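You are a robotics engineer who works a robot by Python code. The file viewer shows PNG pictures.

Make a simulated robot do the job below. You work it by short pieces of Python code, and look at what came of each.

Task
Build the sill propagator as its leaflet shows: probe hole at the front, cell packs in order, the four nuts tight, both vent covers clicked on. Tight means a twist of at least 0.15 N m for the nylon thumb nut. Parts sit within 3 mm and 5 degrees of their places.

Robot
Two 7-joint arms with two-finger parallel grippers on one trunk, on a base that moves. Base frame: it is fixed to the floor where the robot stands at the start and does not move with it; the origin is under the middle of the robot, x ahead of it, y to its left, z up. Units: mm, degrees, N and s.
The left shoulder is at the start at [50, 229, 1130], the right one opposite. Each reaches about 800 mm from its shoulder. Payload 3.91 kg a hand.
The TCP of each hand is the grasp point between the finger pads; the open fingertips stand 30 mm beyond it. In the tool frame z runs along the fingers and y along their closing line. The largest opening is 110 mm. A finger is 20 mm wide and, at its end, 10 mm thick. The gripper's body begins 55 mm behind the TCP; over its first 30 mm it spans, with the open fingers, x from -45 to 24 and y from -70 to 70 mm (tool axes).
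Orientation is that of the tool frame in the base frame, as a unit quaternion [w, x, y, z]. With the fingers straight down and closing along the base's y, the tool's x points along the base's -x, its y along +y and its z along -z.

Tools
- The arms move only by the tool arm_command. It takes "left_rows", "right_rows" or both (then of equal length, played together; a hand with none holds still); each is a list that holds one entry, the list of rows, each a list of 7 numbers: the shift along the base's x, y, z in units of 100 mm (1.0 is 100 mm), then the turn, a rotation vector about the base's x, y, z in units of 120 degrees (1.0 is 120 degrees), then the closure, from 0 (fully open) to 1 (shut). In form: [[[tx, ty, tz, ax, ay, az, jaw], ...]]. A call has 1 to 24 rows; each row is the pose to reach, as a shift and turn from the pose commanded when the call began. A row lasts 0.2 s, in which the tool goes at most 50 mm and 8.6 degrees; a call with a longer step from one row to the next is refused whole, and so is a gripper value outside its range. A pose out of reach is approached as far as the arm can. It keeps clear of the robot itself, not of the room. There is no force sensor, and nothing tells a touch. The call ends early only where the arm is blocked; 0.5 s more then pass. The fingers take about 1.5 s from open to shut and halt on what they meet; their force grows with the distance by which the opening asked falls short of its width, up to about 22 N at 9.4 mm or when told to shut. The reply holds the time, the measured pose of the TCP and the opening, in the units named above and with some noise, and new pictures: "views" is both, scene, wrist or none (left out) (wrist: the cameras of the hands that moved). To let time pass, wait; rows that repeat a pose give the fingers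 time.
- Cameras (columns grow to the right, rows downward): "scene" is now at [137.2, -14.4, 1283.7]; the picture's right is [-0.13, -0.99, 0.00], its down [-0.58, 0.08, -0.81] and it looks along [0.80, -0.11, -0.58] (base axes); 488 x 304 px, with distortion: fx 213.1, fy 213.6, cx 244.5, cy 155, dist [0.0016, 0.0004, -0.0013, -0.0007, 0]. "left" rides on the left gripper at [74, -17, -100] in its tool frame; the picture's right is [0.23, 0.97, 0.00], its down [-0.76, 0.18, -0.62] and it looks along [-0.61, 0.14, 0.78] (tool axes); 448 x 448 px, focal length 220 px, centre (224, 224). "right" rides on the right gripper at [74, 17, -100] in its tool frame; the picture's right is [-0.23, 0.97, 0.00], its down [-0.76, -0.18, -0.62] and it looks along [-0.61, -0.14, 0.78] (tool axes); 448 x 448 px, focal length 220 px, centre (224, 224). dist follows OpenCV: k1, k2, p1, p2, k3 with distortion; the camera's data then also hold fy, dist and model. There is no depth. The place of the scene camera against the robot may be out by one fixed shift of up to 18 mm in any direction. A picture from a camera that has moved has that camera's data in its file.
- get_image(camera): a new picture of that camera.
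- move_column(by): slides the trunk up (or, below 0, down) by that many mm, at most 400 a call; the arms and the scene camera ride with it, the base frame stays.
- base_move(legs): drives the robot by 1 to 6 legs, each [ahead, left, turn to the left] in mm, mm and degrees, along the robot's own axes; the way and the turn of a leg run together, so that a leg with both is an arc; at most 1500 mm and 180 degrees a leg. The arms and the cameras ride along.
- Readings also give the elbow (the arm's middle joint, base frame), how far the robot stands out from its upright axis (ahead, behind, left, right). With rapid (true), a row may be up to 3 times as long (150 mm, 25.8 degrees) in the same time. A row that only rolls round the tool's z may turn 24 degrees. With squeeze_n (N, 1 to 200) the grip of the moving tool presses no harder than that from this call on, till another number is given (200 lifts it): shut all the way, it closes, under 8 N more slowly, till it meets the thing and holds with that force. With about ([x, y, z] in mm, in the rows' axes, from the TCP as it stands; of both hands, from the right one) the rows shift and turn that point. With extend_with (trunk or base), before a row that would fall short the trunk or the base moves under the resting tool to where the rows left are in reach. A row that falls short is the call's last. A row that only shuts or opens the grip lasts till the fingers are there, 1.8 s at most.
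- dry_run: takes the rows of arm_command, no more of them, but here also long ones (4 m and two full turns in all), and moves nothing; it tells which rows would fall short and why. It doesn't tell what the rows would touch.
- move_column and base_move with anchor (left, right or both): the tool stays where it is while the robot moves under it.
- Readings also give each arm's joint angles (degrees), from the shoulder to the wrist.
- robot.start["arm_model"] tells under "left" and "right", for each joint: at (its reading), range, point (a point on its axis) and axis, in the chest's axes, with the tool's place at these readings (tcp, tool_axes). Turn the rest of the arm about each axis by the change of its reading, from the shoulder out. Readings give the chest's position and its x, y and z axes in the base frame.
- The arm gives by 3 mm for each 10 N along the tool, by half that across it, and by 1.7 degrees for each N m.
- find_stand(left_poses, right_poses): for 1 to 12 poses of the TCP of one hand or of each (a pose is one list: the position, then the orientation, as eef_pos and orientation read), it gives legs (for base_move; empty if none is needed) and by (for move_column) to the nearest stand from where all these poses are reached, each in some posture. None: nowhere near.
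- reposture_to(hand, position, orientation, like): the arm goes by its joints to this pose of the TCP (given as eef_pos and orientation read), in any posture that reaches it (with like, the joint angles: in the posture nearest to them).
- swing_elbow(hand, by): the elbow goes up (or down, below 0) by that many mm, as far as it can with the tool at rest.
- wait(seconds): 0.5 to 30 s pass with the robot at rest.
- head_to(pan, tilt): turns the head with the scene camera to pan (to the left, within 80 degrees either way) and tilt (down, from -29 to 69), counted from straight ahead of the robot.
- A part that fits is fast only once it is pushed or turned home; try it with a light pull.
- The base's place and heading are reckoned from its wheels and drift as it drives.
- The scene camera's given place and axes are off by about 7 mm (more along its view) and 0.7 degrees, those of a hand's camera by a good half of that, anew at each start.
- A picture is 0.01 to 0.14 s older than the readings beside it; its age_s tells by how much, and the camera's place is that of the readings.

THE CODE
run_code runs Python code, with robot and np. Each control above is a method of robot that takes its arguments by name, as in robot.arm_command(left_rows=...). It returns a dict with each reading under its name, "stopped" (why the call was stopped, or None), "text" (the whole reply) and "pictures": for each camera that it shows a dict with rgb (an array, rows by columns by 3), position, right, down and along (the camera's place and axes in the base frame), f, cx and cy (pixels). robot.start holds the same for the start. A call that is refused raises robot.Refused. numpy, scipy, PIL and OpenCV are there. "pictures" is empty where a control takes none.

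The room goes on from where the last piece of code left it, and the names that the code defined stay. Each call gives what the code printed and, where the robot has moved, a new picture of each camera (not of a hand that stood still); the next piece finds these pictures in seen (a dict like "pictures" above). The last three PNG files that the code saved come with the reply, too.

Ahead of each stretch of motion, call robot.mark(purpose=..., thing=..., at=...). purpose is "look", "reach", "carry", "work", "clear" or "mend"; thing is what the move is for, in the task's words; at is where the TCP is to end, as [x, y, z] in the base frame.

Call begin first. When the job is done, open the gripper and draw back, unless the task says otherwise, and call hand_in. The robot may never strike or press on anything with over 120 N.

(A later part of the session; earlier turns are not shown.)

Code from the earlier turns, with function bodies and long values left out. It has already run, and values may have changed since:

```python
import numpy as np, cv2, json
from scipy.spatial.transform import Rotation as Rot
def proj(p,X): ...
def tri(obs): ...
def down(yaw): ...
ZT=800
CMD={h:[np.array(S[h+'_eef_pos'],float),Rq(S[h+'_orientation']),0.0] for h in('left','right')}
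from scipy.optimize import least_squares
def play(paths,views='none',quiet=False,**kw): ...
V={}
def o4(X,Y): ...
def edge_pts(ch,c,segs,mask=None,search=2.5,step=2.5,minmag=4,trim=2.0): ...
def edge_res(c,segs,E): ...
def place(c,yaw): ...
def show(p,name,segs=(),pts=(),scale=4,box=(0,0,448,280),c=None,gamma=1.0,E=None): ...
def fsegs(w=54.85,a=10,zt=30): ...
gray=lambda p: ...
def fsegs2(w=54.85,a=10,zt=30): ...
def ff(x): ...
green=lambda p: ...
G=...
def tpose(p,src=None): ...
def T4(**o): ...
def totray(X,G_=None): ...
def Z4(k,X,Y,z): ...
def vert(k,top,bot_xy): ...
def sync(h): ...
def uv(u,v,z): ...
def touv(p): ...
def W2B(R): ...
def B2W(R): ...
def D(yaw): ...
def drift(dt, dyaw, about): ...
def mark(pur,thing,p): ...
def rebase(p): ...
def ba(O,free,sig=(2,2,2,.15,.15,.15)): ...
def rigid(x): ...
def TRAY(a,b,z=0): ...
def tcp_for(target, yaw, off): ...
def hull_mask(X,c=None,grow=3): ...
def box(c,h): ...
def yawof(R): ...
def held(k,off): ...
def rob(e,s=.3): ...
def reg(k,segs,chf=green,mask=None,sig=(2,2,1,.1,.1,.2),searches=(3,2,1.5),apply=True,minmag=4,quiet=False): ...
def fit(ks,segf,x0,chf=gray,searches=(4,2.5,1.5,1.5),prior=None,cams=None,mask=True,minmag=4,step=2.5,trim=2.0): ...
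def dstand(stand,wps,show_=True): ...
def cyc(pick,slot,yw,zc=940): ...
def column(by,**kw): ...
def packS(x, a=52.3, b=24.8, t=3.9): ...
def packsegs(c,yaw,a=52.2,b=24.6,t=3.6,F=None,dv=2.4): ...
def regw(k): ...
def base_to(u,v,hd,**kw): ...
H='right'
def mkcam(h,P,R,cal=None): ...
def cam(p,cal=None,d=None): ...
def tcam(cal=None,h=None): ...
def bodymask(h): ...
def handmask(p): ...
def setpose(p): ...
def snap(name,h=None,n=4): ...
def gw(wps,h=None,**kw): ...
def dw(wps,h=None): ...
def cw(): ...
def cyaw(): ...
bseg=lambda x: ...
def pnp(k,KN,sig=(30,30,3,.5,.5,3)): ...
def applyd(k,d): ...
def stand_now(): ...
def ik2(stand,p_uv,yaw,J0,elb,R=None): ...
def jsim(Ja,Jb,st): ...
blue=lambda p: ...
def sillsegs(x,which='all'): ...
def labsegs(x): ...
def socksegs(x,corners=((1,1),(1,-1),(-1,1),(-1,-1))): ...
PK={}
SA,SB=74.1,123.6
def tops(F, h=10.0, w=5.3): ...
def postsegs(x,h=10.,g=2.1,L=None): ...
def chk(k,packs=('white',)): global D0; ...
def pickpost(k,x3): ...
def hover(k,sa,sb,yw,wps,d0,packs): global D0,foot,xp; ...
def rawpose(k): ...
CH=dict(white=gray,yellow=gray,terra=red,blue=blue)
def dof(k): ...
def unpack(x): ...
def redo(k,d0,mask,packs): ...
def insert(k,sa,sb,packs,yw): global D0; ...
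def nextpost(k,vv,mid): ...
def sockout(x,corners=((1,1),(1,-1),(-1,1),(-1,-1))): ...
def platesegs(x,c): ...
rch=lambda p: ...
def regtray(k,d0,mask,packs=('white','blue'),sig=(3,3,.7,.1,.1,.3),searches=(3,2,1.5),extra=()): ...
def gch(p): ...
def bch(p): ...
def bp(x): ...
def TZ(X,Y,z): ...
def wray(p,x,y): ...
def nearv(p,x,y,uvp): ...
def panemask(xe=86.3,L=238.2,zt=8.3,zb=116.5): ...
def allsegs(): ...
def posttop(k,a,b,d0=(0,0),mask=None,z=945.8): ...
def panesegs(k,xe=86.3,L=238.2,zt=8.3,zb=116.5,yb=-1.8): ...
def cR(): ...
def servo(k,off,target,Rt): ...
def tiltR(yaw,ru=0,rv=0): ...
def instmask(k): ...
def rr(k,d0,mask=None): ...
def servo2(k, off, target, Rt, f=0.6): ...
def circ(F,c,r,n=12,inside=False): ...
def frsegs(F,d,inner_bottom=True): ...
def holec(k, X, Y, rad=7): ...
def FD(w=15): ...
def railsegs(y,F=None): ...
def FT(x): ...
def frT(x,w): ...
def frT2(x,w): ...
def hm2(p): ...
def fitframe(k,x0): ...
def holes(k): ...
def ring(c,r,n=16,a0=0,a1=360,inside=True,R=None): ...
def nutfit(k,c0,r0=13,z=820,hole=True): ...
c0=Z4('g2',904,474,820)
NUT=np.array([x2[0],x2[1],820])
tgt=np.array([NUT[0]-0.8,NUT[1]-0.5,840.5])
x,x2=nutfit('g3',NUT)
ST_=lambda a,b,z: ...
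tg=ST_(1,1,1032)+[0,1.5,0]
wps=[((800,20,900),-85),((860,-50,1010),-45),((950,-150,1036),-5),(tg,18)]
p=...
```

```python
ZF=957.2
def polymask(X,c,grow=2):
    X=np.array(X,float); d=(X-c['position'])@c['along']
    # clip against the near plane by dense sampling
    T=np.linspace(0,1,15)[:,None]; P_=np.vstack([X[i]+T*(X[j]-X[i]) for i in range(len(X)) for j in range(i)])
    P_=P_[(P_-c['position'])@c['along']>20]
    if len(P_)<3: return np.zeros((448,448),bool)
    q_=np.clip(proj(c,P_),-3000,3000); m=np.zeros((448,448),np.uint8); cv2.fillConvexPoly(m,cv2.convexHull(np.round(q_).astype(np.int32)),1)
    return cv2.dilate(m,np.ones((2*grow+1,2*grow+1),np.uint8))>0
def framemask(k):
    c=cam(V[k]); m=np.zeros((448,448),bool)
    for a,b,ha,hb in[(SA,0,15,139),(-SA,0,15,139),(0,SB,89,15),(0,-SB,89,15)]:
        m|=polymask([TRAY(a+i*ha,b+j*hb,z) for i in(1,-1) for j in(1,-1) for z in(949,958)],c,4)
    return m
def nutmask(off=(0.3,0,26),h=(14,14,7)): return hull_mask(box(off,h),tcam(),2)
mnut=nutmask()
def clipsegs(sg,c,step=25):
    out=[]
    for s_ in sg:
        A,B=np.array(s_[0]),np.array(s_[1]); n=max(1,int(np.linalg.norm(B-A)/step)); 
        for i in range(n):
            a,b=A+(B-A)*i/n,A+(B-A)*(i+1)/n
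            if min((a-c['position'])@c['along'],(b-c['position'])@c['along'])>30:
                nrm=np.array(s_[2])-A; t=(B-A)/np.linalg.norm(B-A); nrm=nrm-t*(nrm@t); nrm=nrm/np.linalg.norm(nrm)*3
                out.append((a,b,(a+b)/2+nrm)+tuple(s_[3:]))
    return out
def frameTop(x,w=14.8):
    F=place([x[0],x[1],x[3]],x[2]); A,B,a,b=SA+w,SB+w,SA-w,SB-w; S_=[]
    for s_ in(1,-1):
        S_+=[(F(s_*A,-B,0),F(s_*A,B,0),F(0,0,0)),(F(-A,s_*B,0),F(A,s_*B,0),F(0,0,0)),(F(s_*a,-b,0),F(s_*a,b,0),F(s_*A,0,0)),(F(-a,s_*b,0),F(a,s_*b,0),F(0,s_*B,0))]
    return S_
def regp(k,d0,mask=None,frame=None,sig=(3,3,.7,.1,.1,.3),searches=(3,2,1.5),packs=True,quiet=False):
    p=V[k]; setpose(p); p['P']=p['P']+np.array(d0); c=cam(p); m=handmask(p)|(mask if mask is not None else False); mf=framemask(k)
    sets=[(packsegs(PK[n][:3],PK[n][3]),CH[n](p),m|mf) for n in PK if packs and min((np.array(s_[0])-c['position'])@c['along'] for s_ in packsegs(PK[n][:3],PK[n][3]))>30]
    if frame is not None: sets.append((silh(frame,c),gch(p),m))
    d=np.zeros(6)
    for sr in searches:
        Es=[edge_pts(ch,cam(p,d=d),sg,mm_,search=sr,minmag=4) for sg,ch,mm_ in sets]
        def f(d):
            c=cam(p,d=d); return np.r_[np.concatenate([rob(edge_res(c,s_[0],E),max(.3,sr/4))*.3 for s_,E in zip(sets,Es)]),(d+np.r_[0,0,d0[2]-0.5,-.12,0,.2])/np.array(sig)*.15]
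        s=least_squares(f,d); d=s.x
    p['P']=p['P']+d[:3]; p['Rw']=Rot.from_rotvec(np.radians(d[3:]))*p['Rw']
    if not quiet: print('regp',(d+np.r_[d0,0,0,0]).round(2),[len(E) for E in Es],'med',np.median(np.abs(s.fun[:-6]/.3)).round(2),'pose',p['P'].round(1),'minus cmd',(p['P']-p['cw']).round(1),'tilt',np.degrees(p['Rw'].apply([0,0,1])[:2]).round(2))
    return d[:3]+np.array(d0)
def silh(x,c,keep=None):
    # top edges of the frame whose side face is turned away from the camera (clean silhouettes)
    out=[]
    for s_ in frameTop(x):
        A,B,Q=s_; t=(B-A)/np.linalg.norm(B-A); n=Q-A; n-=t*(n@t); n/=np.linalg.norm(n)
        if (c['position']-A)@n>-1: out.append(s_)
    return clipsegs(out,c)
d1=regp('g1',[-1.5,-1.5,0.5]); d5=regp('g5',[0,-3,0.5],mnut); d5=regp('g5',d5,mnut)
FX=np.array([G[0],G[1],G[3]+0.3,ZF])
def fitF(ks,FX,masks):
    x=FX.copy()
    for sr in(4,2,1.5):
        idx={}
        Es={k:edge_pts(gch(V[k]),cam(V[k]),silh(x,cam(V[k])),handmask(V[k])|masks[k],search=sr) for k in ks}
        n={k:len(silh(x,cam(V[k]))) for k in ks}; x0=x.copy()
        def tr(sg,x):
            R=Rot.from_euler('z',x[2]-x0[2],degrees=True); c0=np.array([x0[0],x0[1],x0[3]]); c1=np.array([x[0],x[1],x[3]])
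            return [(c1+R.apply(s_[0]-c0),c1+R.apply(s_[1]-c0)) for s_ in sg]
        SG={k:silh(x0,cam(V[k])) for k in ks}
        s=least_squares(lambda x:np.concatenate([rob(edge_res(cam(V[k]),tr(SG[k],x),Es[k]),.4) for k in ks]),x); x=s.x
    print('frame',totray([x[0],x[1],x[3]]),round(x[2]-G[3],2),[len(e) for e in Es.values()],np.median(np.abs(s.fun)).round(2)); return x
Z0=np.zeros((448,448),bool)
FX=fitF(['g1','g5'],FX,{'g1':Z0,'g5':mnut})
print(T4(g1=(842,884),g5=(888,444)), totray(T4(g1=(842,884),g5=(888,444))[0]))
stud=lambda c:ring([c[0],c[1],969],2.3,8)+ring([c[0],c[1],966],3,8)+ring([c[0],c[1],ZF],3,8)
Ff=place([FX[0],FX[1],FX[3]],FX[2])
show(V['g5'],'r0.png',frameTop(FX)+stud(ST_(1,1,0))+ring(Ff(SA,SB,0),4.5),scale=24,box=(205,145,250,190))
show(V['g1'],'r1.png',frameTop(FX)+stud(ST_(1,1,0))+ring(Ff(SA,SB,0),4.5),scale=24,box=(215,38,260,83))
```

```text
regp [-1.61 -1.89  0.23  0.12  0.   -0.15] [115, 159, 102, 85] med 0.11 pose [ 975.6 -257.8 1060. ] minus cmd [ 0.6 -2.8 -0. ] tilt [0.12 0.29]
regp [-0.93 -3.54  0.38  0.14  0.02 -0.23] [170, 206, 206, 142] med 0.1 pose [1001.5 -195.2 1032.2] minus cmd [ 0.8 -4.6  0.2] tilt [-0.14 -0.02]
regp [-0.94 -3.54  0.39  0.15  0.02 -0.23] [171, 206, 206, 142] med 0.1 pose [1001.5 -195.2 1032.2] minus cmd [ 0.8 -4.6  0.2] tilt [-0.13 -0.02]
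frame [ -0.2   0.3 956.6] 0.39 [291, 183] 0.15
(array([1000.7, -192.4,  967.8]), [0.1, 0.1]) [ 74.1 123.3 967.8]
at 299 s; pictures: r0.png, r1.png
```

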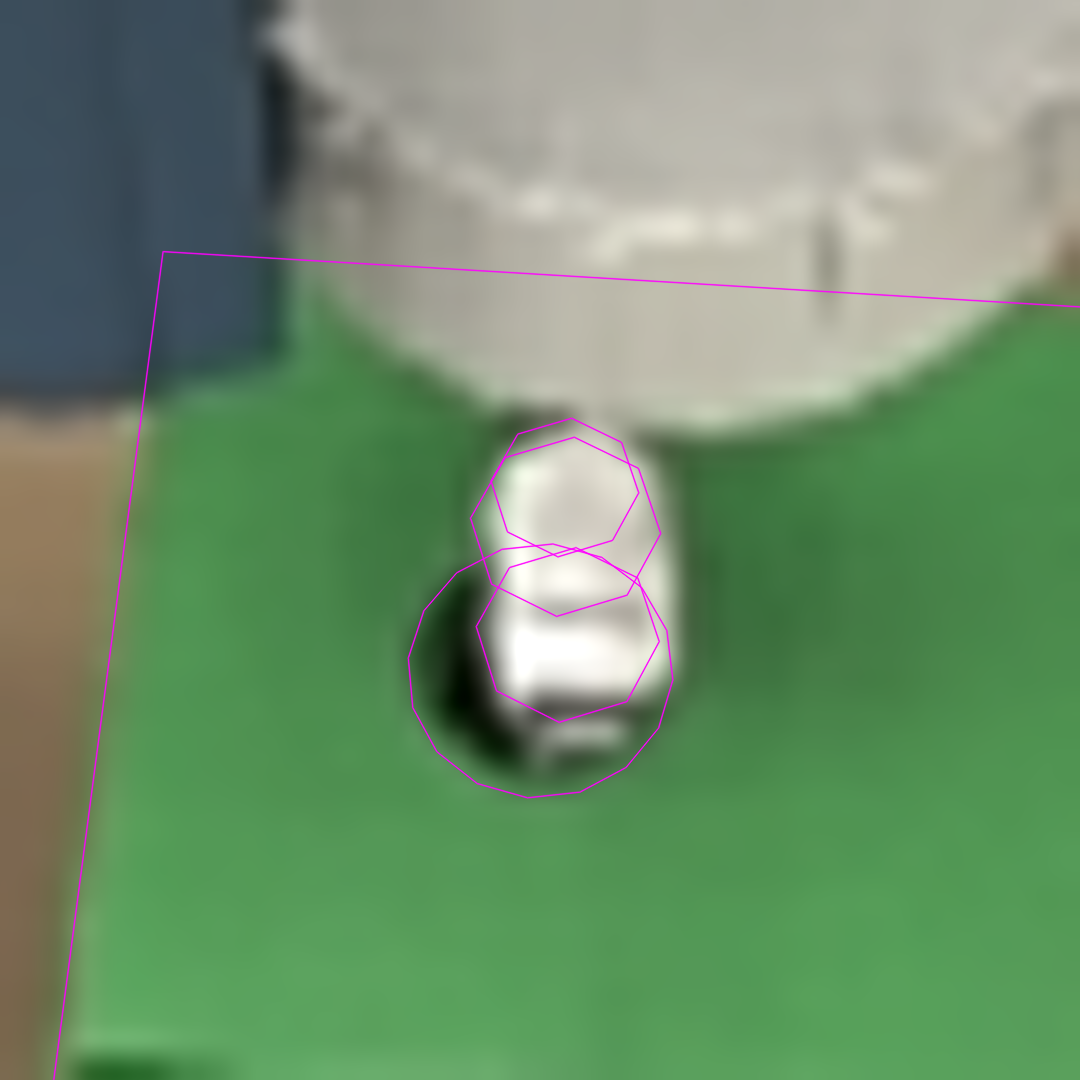

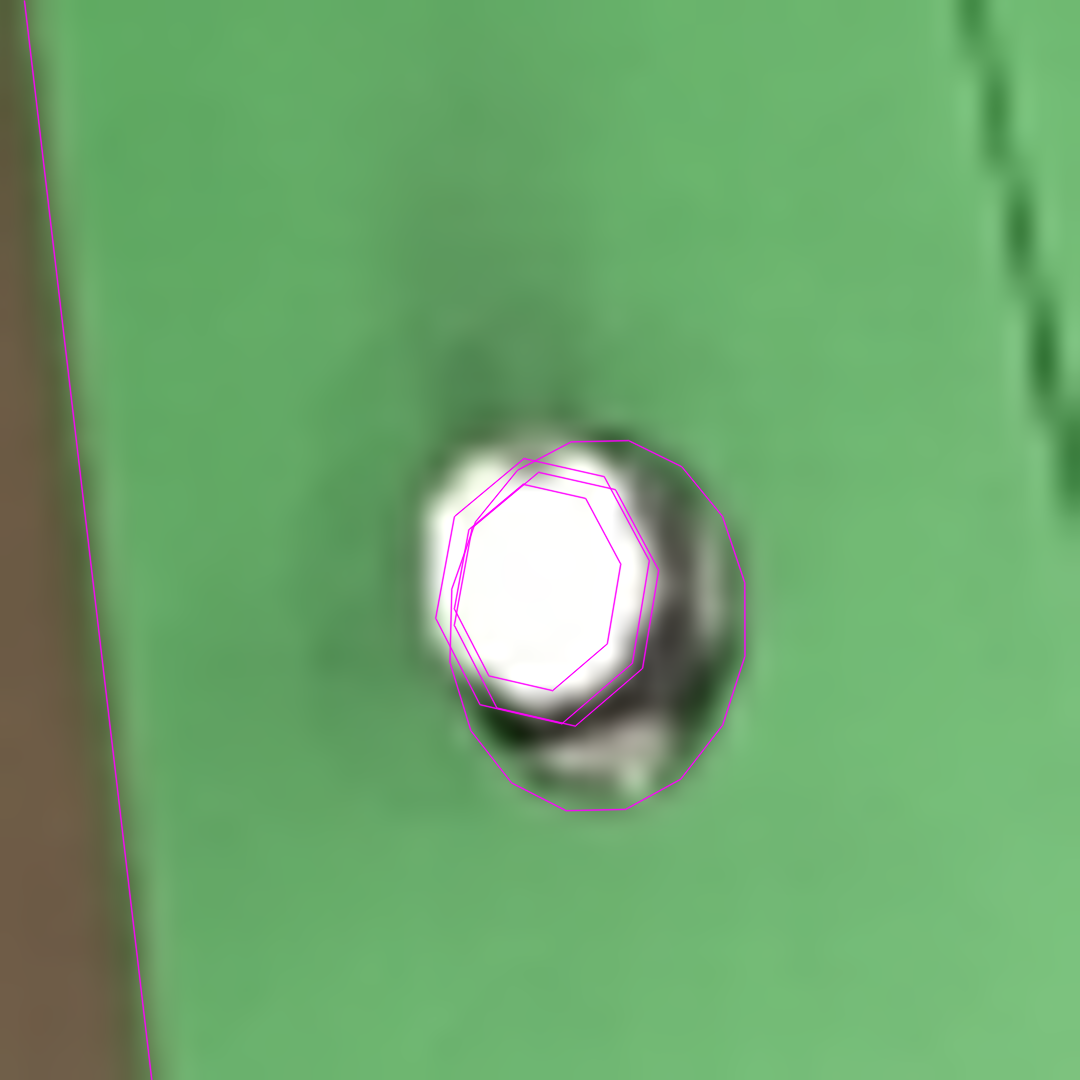

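```python
def nutT(k,zt=19.8,x0=(0.3,0)):
    tc=tcam(); Rf=Rot.identity()
    x,E=fit([k],lambda x:ring([x[0],x[1],zt],x[2],8,inside=False),[x0[0],x0[1],3.2],chf=gray,searches=(2.5,1.5),trim=.5,step=1,mask=bodymask(H)>0,cams={k:tc})
    return x
x=nutT('g4'); x=nutT('g5'); ON=np.array([x[0],x[1],31.8])
STUD=TRAY(74.3,123.2,968)
def nuterr(k): 
    e=held(k,ON)-STUD; print('nut bottom - stud tip',e.round(2)); return e
nuterr('g5')
P,R=servo2('g5',ON,STUD+[0,0,4],down(18),f=0.3); print(P-cw())
r=gw([(P,R)],mm=8,hold=2)
p=snap('g6'); d5=regp('g6',d5,mnut,FX); e=nuterr('g6')
```

```text
fit [ 0.55 -0.01  3.18] n 26 med 0.091
fit [0.68 0.14 3.18] n 26 med 0.065
nut bottom - stud tip [-0.18 -2.78 32.41]
[  0.62827507   2.4561753  -28.4049614 ]
right t 300.6 uv [1001.7 -187.6 1004.3] err [0.4 0.5 0.7] rot err [-0.14  0.35 -0.2 ] w 23.4 J [76.8, 86.1, -79.1, 60.3, -89.6, 87.8, -159.9] elbow [ 757. -354. 1205.] 
g6 pose [1002.5 -187.2 1003.5] minus cmd [ 1.1  0.9 -0.1] cam-read [ 1.5  0.9 -1.7] rot [-0.19  0.31 -0.28]
regp [-1.4  -3.52  0.54  0.17 -0.07 -0.15] [148, 223, 222, 86, 183] med 0.11 pose [1001.1 -190.7 1004. ] minus cmd [-0.3 -2.6  0.4] tilt [-0.1  0. ]
nut bottom - stud tip [-0.59  1.69  4.21]
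at 301 s; pictures: scene, right
```

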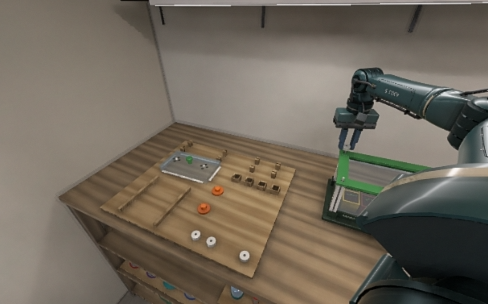

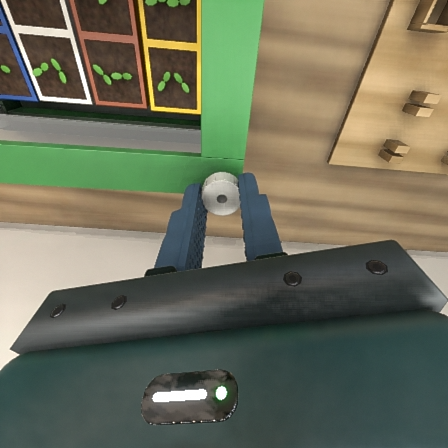

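```python
def trim(k,e,zgap,tol=0.45,n=3,g=0.9):
    global d5
    for i in range(n):
        if np.hypot(e[0],e[1])<tol: break
        r=gw([(cw()-[g*e[0],g*e[1],e[2]-zgap],cR())],mm=2,hold=1,quiet=True)
        p=snap(k); d5=regp(k,d5,mnut,FX,quiet=True); e=nuterr(k)
    return e
e=trim('g6',e,1.5)
if np.hypot(e[0],e[1])<0.6:
    r=gw([(cw()-[0.5*e[0],0.5*e[1],e[2]+5],cR())],mm=2)
    p=snap('g7'); d5=regp('g7',d5,mnut,FX); e=nuterr('g7'); x=nutT('g7')
    show(p,'r0.png',scale=10,box=(170,140,280,240))
```

```text
g6 pose [1003.3 -189.5 1001.7] minus cmd [1.4 0.1 0.8] cam-read [ 1.  -1.4  0.1] rot [-0.12  0.31 -0.3 ]
nut bottom - stud tip [ 0.08 -0.45  2.44]
g6 pose [1003.6 -188.9  999.6] minus cmd [ 1.7  0.3 -0.4] cam-read [ 0.9  0.3 -0.9] rot [-0.21  0.33 -0.19]
nut bottom - stud tip [ 0.14 -0.41  1.19]
right t 303.1 uv [1002.8 -188.5  994.8] err [1.  0.5 1. ] rot err [-0.14  0.35 -0.2 ] w 23.4 J [75.5, 86.0, -79.7, 59.9, -88.8, 86.2, -160.3] elbow [ 756. -358. 1206.] 
g7 pose [1002.9 -188.9  993.9] minus cmd [1.2 0.2 0.1] cam-read [ 0.4 -0.7 -1.8] rot [-0.26  0.34 -0.22]
regp [-1.14 -3.71  0.95  0.21 -0.14 -0.24] [181, 228, 218, 73, 184] med 0.12 pose [1001.8 -192.6  994.8] minus cmd [ 0.  -3.6  1.1] tilt [-0.06 -0.03]
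nut bottom - stud tip [ 0.12 -0.2  -4.95]
fit [0.67 0.14 3.18] n 26 med 0.065
at 303 s; pictures: scene, right, r0.png
```

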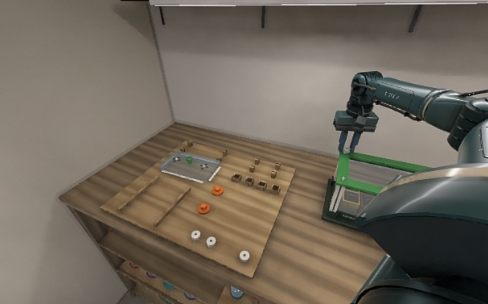

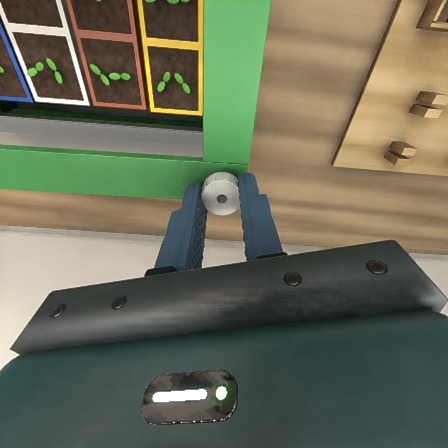

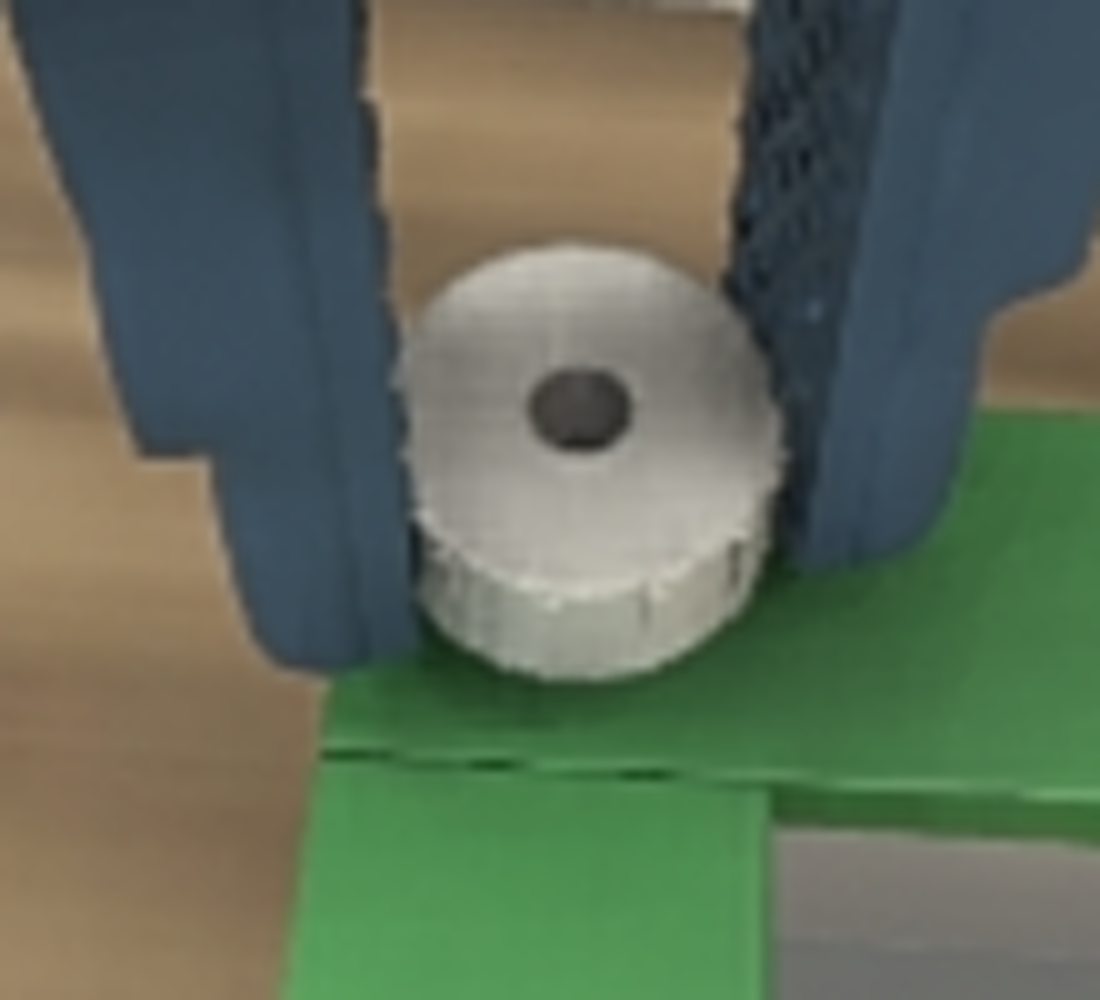

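```python
r=gw([(cw()-[0,0,5.5],cR())],mm=1.5,hold=1)
p=snap('g8'); d5=regp('g8',d5,mnut,FX); e=nuterr('g8'); x=nutT('g8')
show(p,'r0.png',scale=10,box=(170,140,280,240))
```

```text
right t 304.9 uv [1003.1 -189.3  992.5] err [ 1.3 -0.2  4.2] rot err [-0.11  0.01  0.04] w 23.5 J [75.1, 86.2, -79.7, 60.3, -88.7, 85.5, -160.2] elbow [ 756. -356. 1207.] 
g8 pose [1003.2 -188.6  992.4] minus cmd [1.4 0.4 4.1] cam-read [ 0.2  1.3 -0.3] rot [-0.13 -0.06  0.  ]
regp [-2.58 -3.49  1.03  0.1  -0.1  -0.26] [185, 231, 213, 67, 184] med 0.13 pose [1000.6 -192.1  993.4] minus cmd [-1.2 -3.1  5.1] tilt [ 0.29 -0.01]
nut bottom - stud tip [-0.88  0.29 -6.41]
fit [0.65 0.14 3.18] n 26 med 0.07
at 305 s; pictures: scene, r0.png
```

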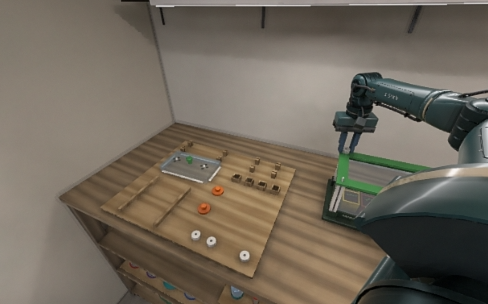

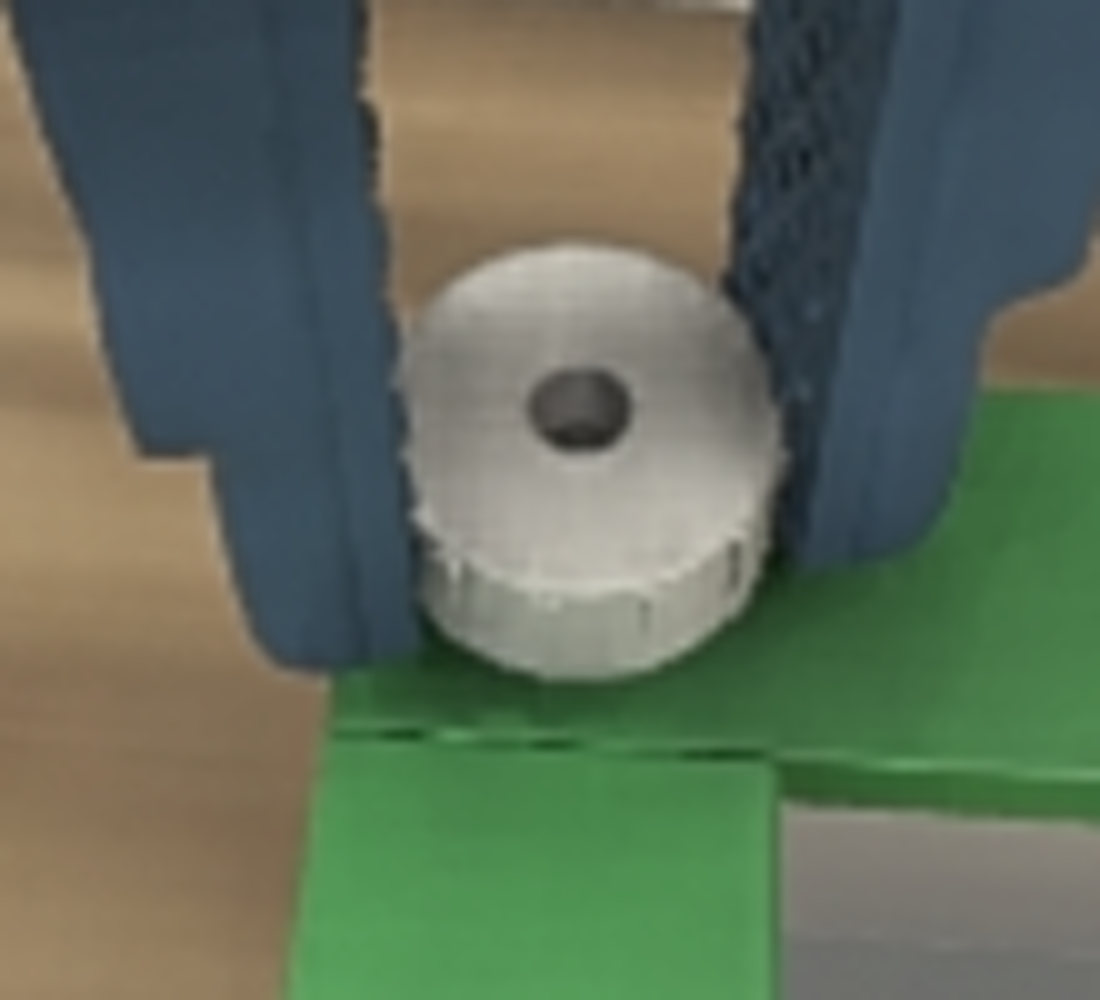

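```python
def screw(ang,dz=0,off=None,step=8.3,**kw):
    off=np.array([ON[0],ON[1],0]) if off is None else off
    c0=cw(); R0=cR(); n=int(np.ceil(abs(ang)/step)); path=[]
    for i in range(1,n+1):
        R=Rot.from_euler('z',-ang*i/n,degrees=True)*R0
        P=c0+R0.apply(off)-R.apply(off)+[0,0,dz*i/n]
        path.append((uv(*P),W2B(R),CMD[H][2]))
    return play({H:path},**kw)
```

```text
at 305 s; pictures: none, as the robot has not moved
```

```python
mark('work','nut',cw())
r=screw(160,0.5)
p=snap('g9'); d5=regp('g9',d5+[1,1,0],mnut,FX,searches=(5,3,2,1.5)); e=nuterr('g9'); x=nutT('g9')
show(p,'r0.png',scale=10,box=(170,140,280,240)); show(p,'r1.png',frameTop(FX))
```

```text
right t 309.4 uv [1000.4 -189.5  991.4] err [-0.1 -0.1  2.6] rot err [-0.03 -0.27  0.23] w 23.5 J [69.3, 86.4, -73.4, 60.6, -89.0, 85.7, -0.3] elbow [ 753. -360. 1204.] 
g9 pose [1001.  -190.3  991.1] minus cmd [ 0.5 -0.9  2.3] cam-read [ 1.2 -1.7 -0.6] rot [ 0.18 -0.24  0.14]
regp [-1.69 -2.42  0.58  0.08  0.01  0.02] [17, 9, 0, 0, 11] med 0.07 pose [ 999.3 -192.8  991.7] minus cmd [-1.2 -3.4  2.9] tilt [0.11 0.2 ]
nut bottom - stud tip [-0.98  0.12 -8.13]
fit [ 0.44 -0.05  3.19] n 26 med 0.089
at 309 s; pictures: scene, right, r0.png, r1.png
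```

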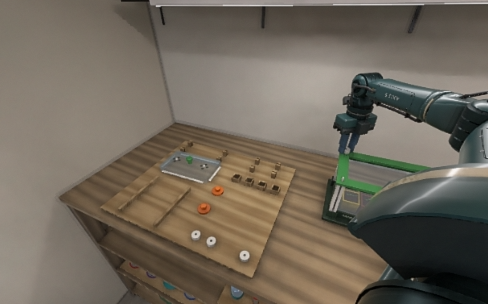

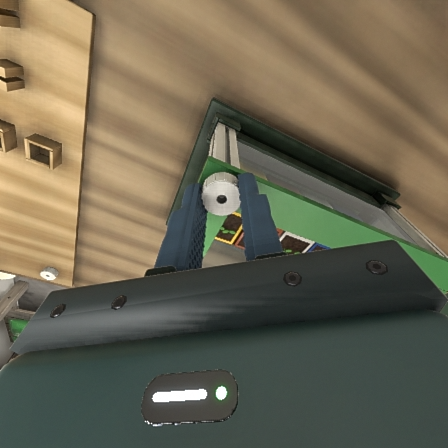

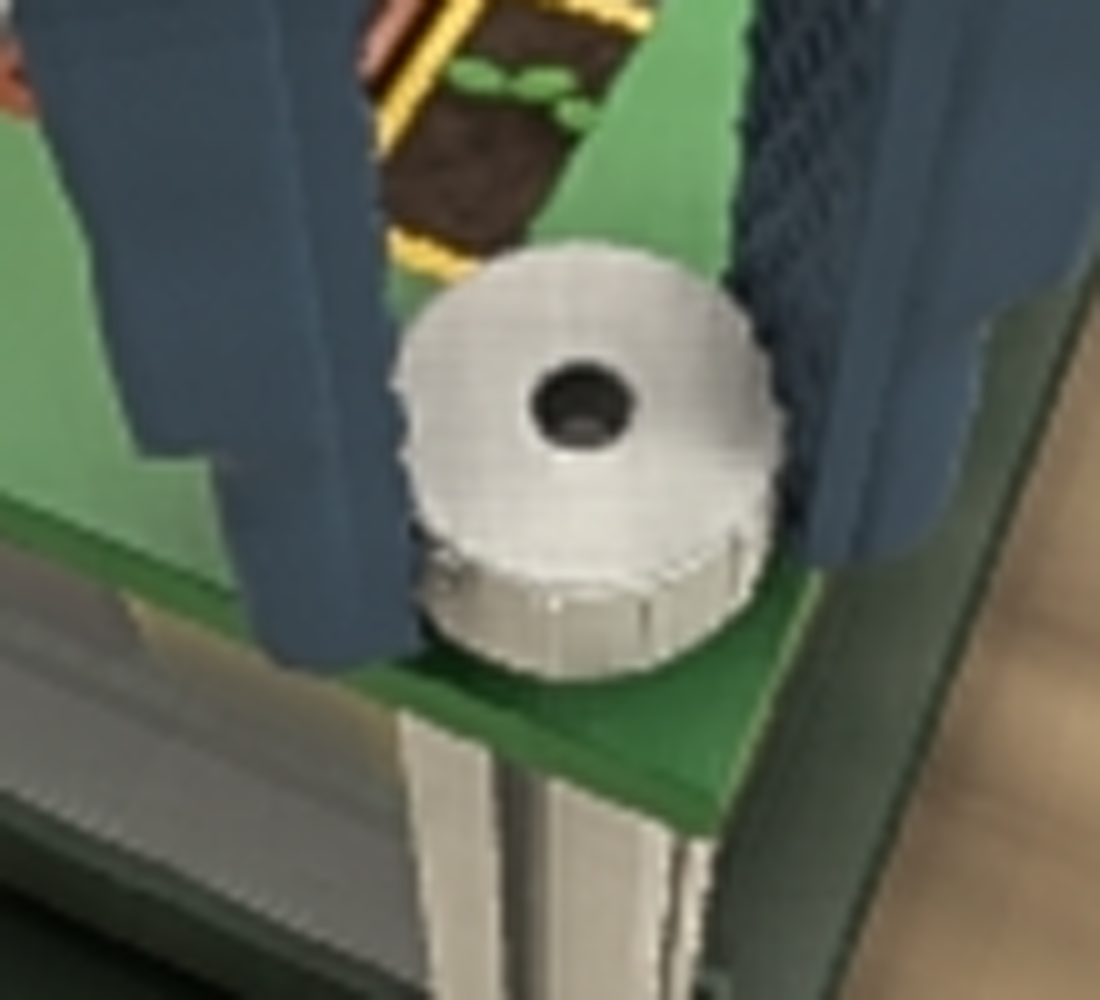

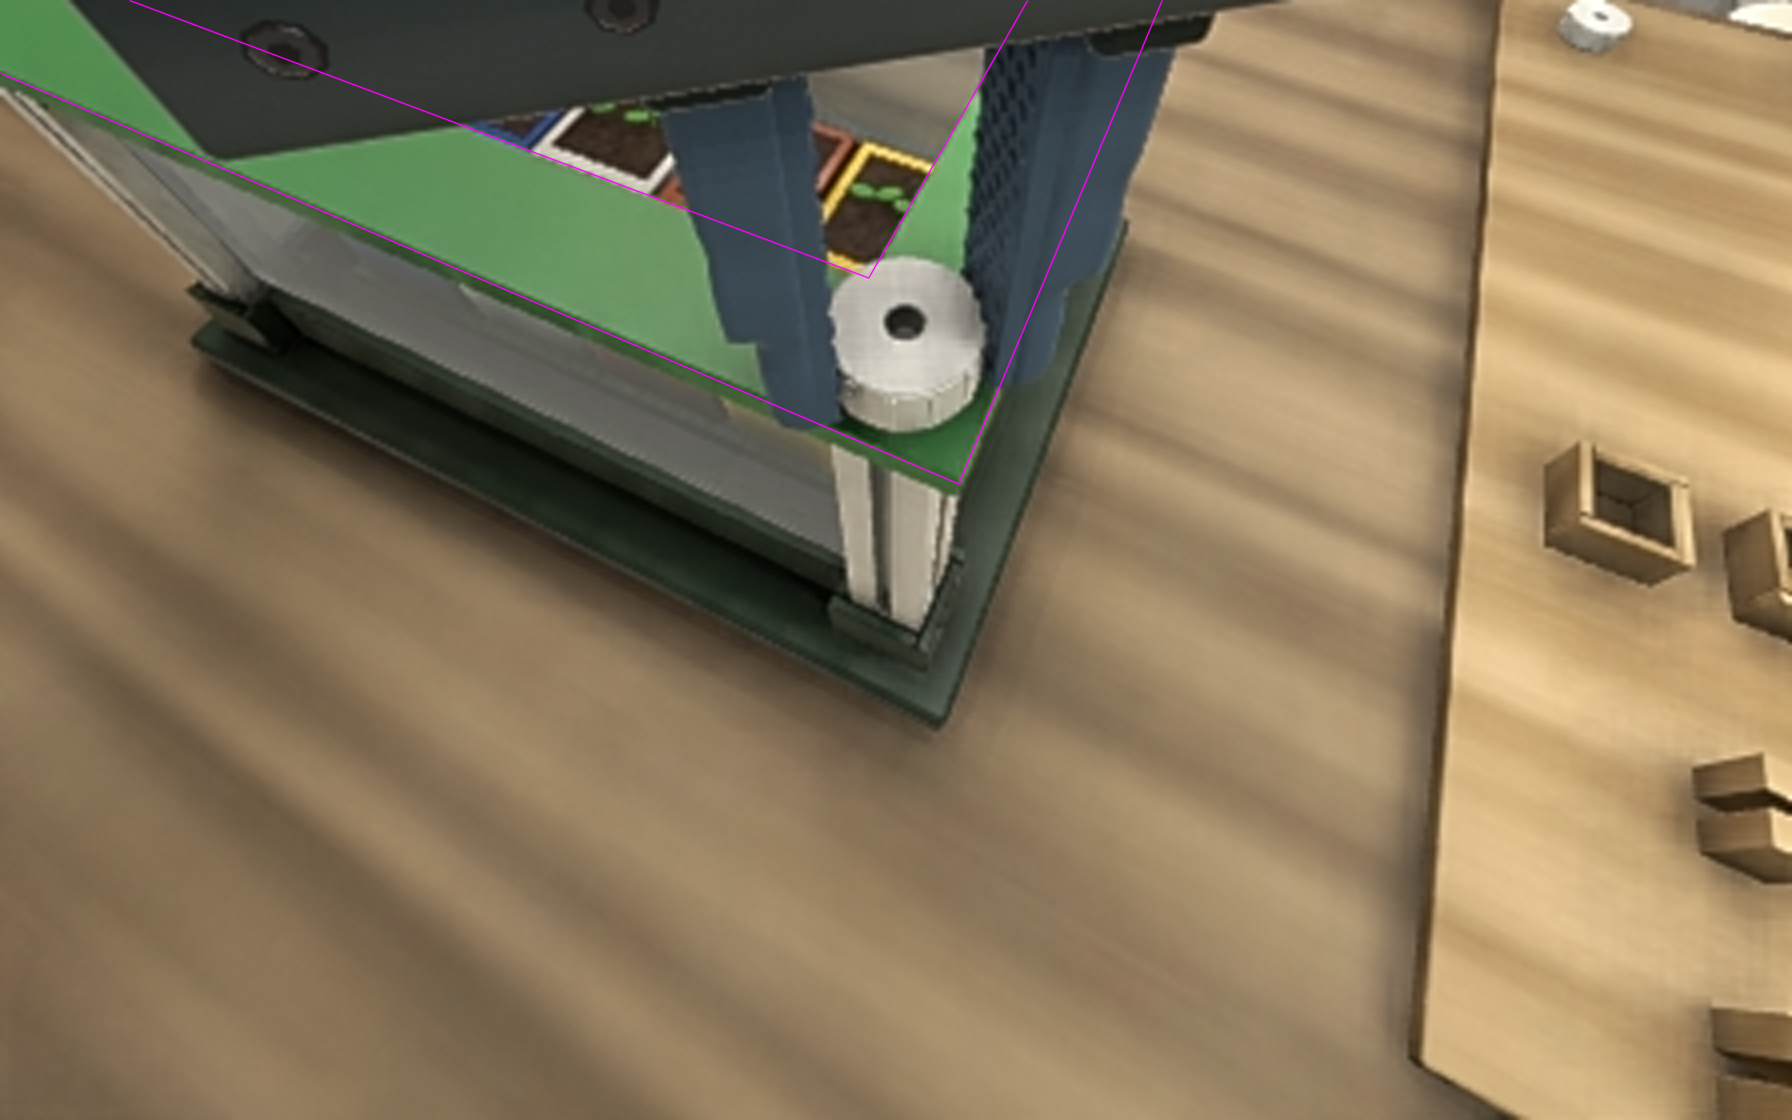

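```python
r=screw(162,-1.0)
p=snap('g10'); d5=regp('g10',d5,mnut,FX,searches=(5,3,2,1.5)); e=nuterr('g10'); x=nutT('g10')
show(p,'r0.png',scale=10,box=(170,140,280,240)); show(p,'r1.png',frameTop(FX))
```

```text
right t 313.7 uv [1002.7 -188.1  992. ] err [1.1 0.5 4.2] rot err [-0.24  0.16  0.2 ] w 23.4 J [64.4, 85.6, -67.6, 59.8, -90.1, 86.5, 161.4] elbow [ 756. -356. 1202.] 
g10 pose [1002.9 -188.6  991.6] minus cmd [ 1.4 -0.   3.8] cam-read [ 0.5 -1.1 -0.8] rot [-0.37  0.07  0.18]
regp [-1.99 -2.99  0.32 -0.1  -0.33 -0.05] [240, 103, 0, 0, 177] med 0.11 pose [1000.9 -191.6  991.9] minus cmd [-0.6 -3.   4.1] tilt [ 0.35 -0.38]
nut bottom - stud tip [-0.3   0.14 -7.89]
fit [0.53 0.12 3.19] n 26 med 0.089
at 314 s; pictures: scene, right, r0.png, r1.png
```

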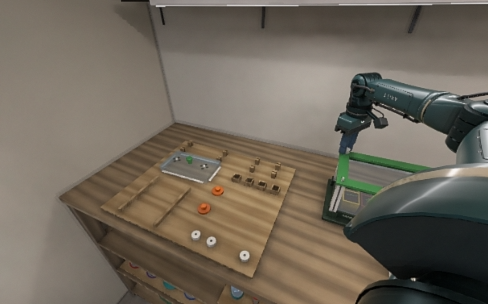

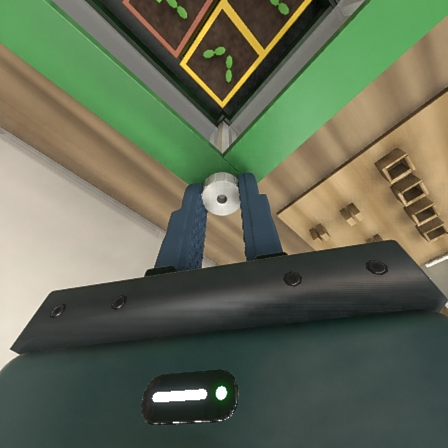

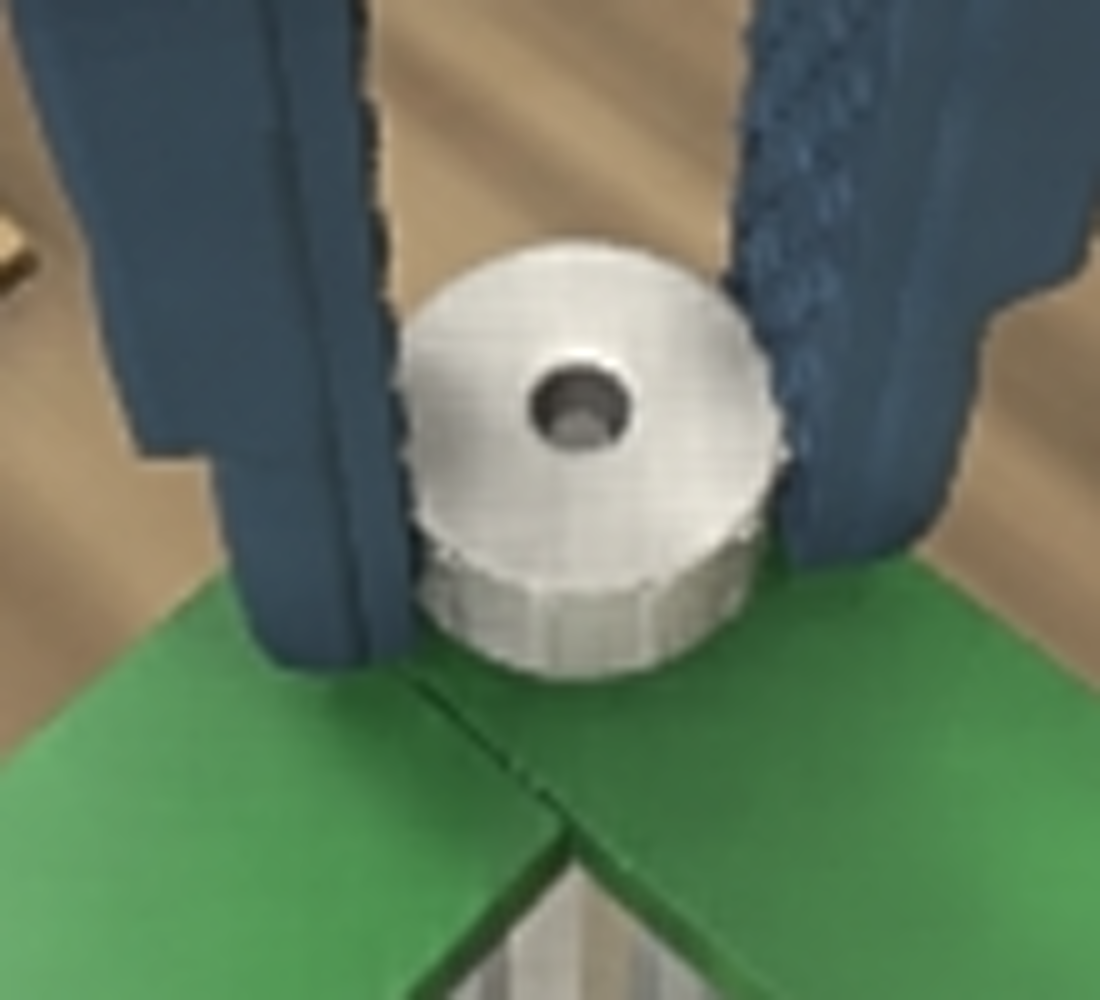

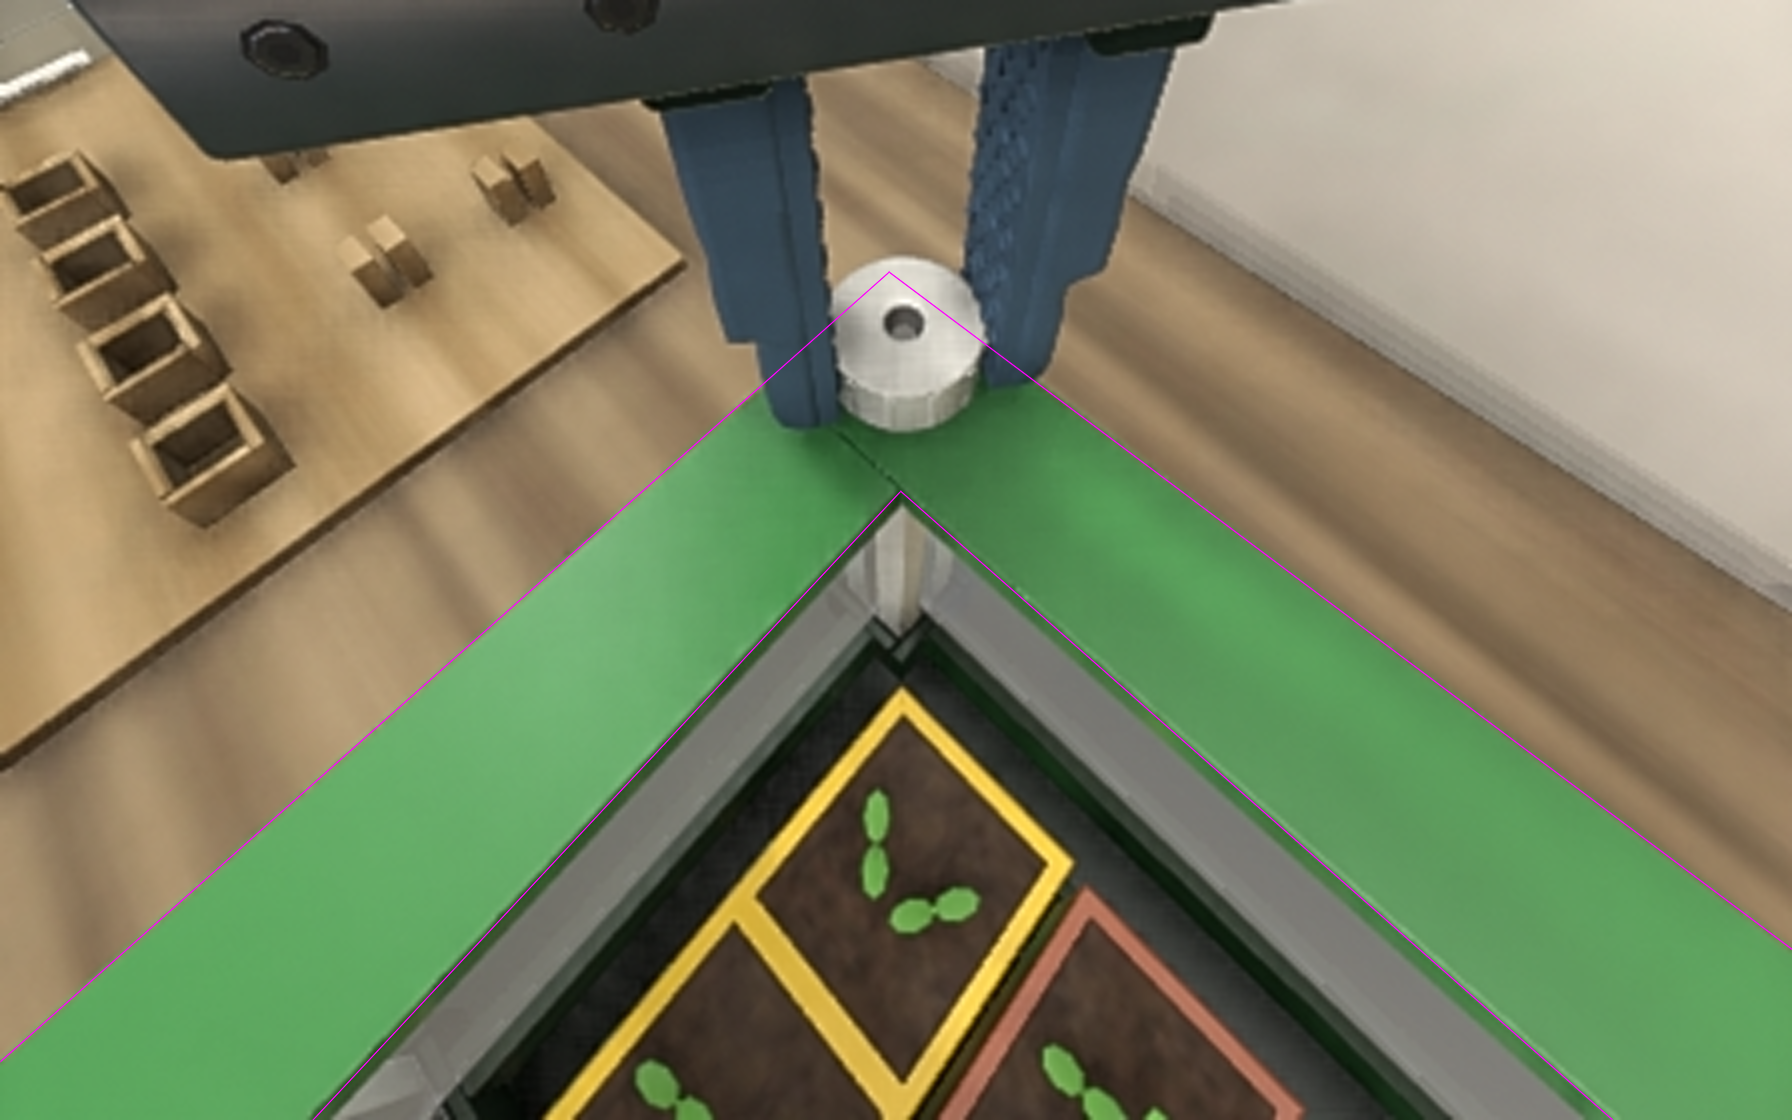

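```python
def roll(ang,step=20,**kw):
    # clockwise (seen from above) for ang>0, a pure roll round the tool's z
    P,R0,j=CMD[H]; n=int(np.ceil(abs(ang)/step)); 
    return play({H:[(P,R0*Rot.from_euler('z',ang*i/n,degrees=True),j) for i in range(1,n+1)]},**kw)
def nutfree(k):
    # the nut's top in the tool frame from its bore and rim (height from the rim's size)
    tc=tcam(); zt=V[k]['P'][2]
    x=nutT(k,ZT); return x
c0=cw()+cR().apply([0.53,0.12,0]); c0[2]+=3.6
r=gw([(c0,cR(),0.68)],ease=False,hold=2)
r=roll(-322,23)
p=snap('g11'); d5=regp('g11',d5,mnut,FX,searches=(5,3,2,1.5))
ZT=p['P'][2]-972.1; x=nutT('g11',ZT); print(ZT)
show(p,'r0.png',scale=10,box=(170,140,280,240))
```

```text
right t 314.3 uv [1001.8 -188.1  991.2] err [ 0.6  0.9 -0.2] rot err [-0.24  0.16  0.2 ] w 35.6 J [64.3, 85.8, -67.6, 60.1, -90.1, 86.4, 161.6] elbow [ 756. -354. 1202.] 
right t 317.9 uv [1002.2 -188.6  991.7] err [1.  0.4 0.3] rot err [0.02 0.23 0.15] w 35.6 J [55.9, 85.8, -58.2, 60.4, -90.9, 86.9, -160.4] elbow [ 754. -357. 1195.] 
g11 pose [1002.1 -188.3  991. ] minus cmd [ 0.9  0.7 -0.4] cam-read [-0.2  0.6 -1.4] rot [-0.09  0.03  0.11]
regp [-1.19 -3.84  1.34  0.15 -0.04 -0.22] [152, 231, 213, 62, 181] med 0.13 pose [1000.9 -192.1  992.3] minus cmd [-0.3 -3.1  1. ] tilt [0.1  0.17]
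fit [ 0.18 -0.28  3.22] n 26 med 0.097
20.226804450307213
at 318 s; pictures: scene, right, r0.png
```

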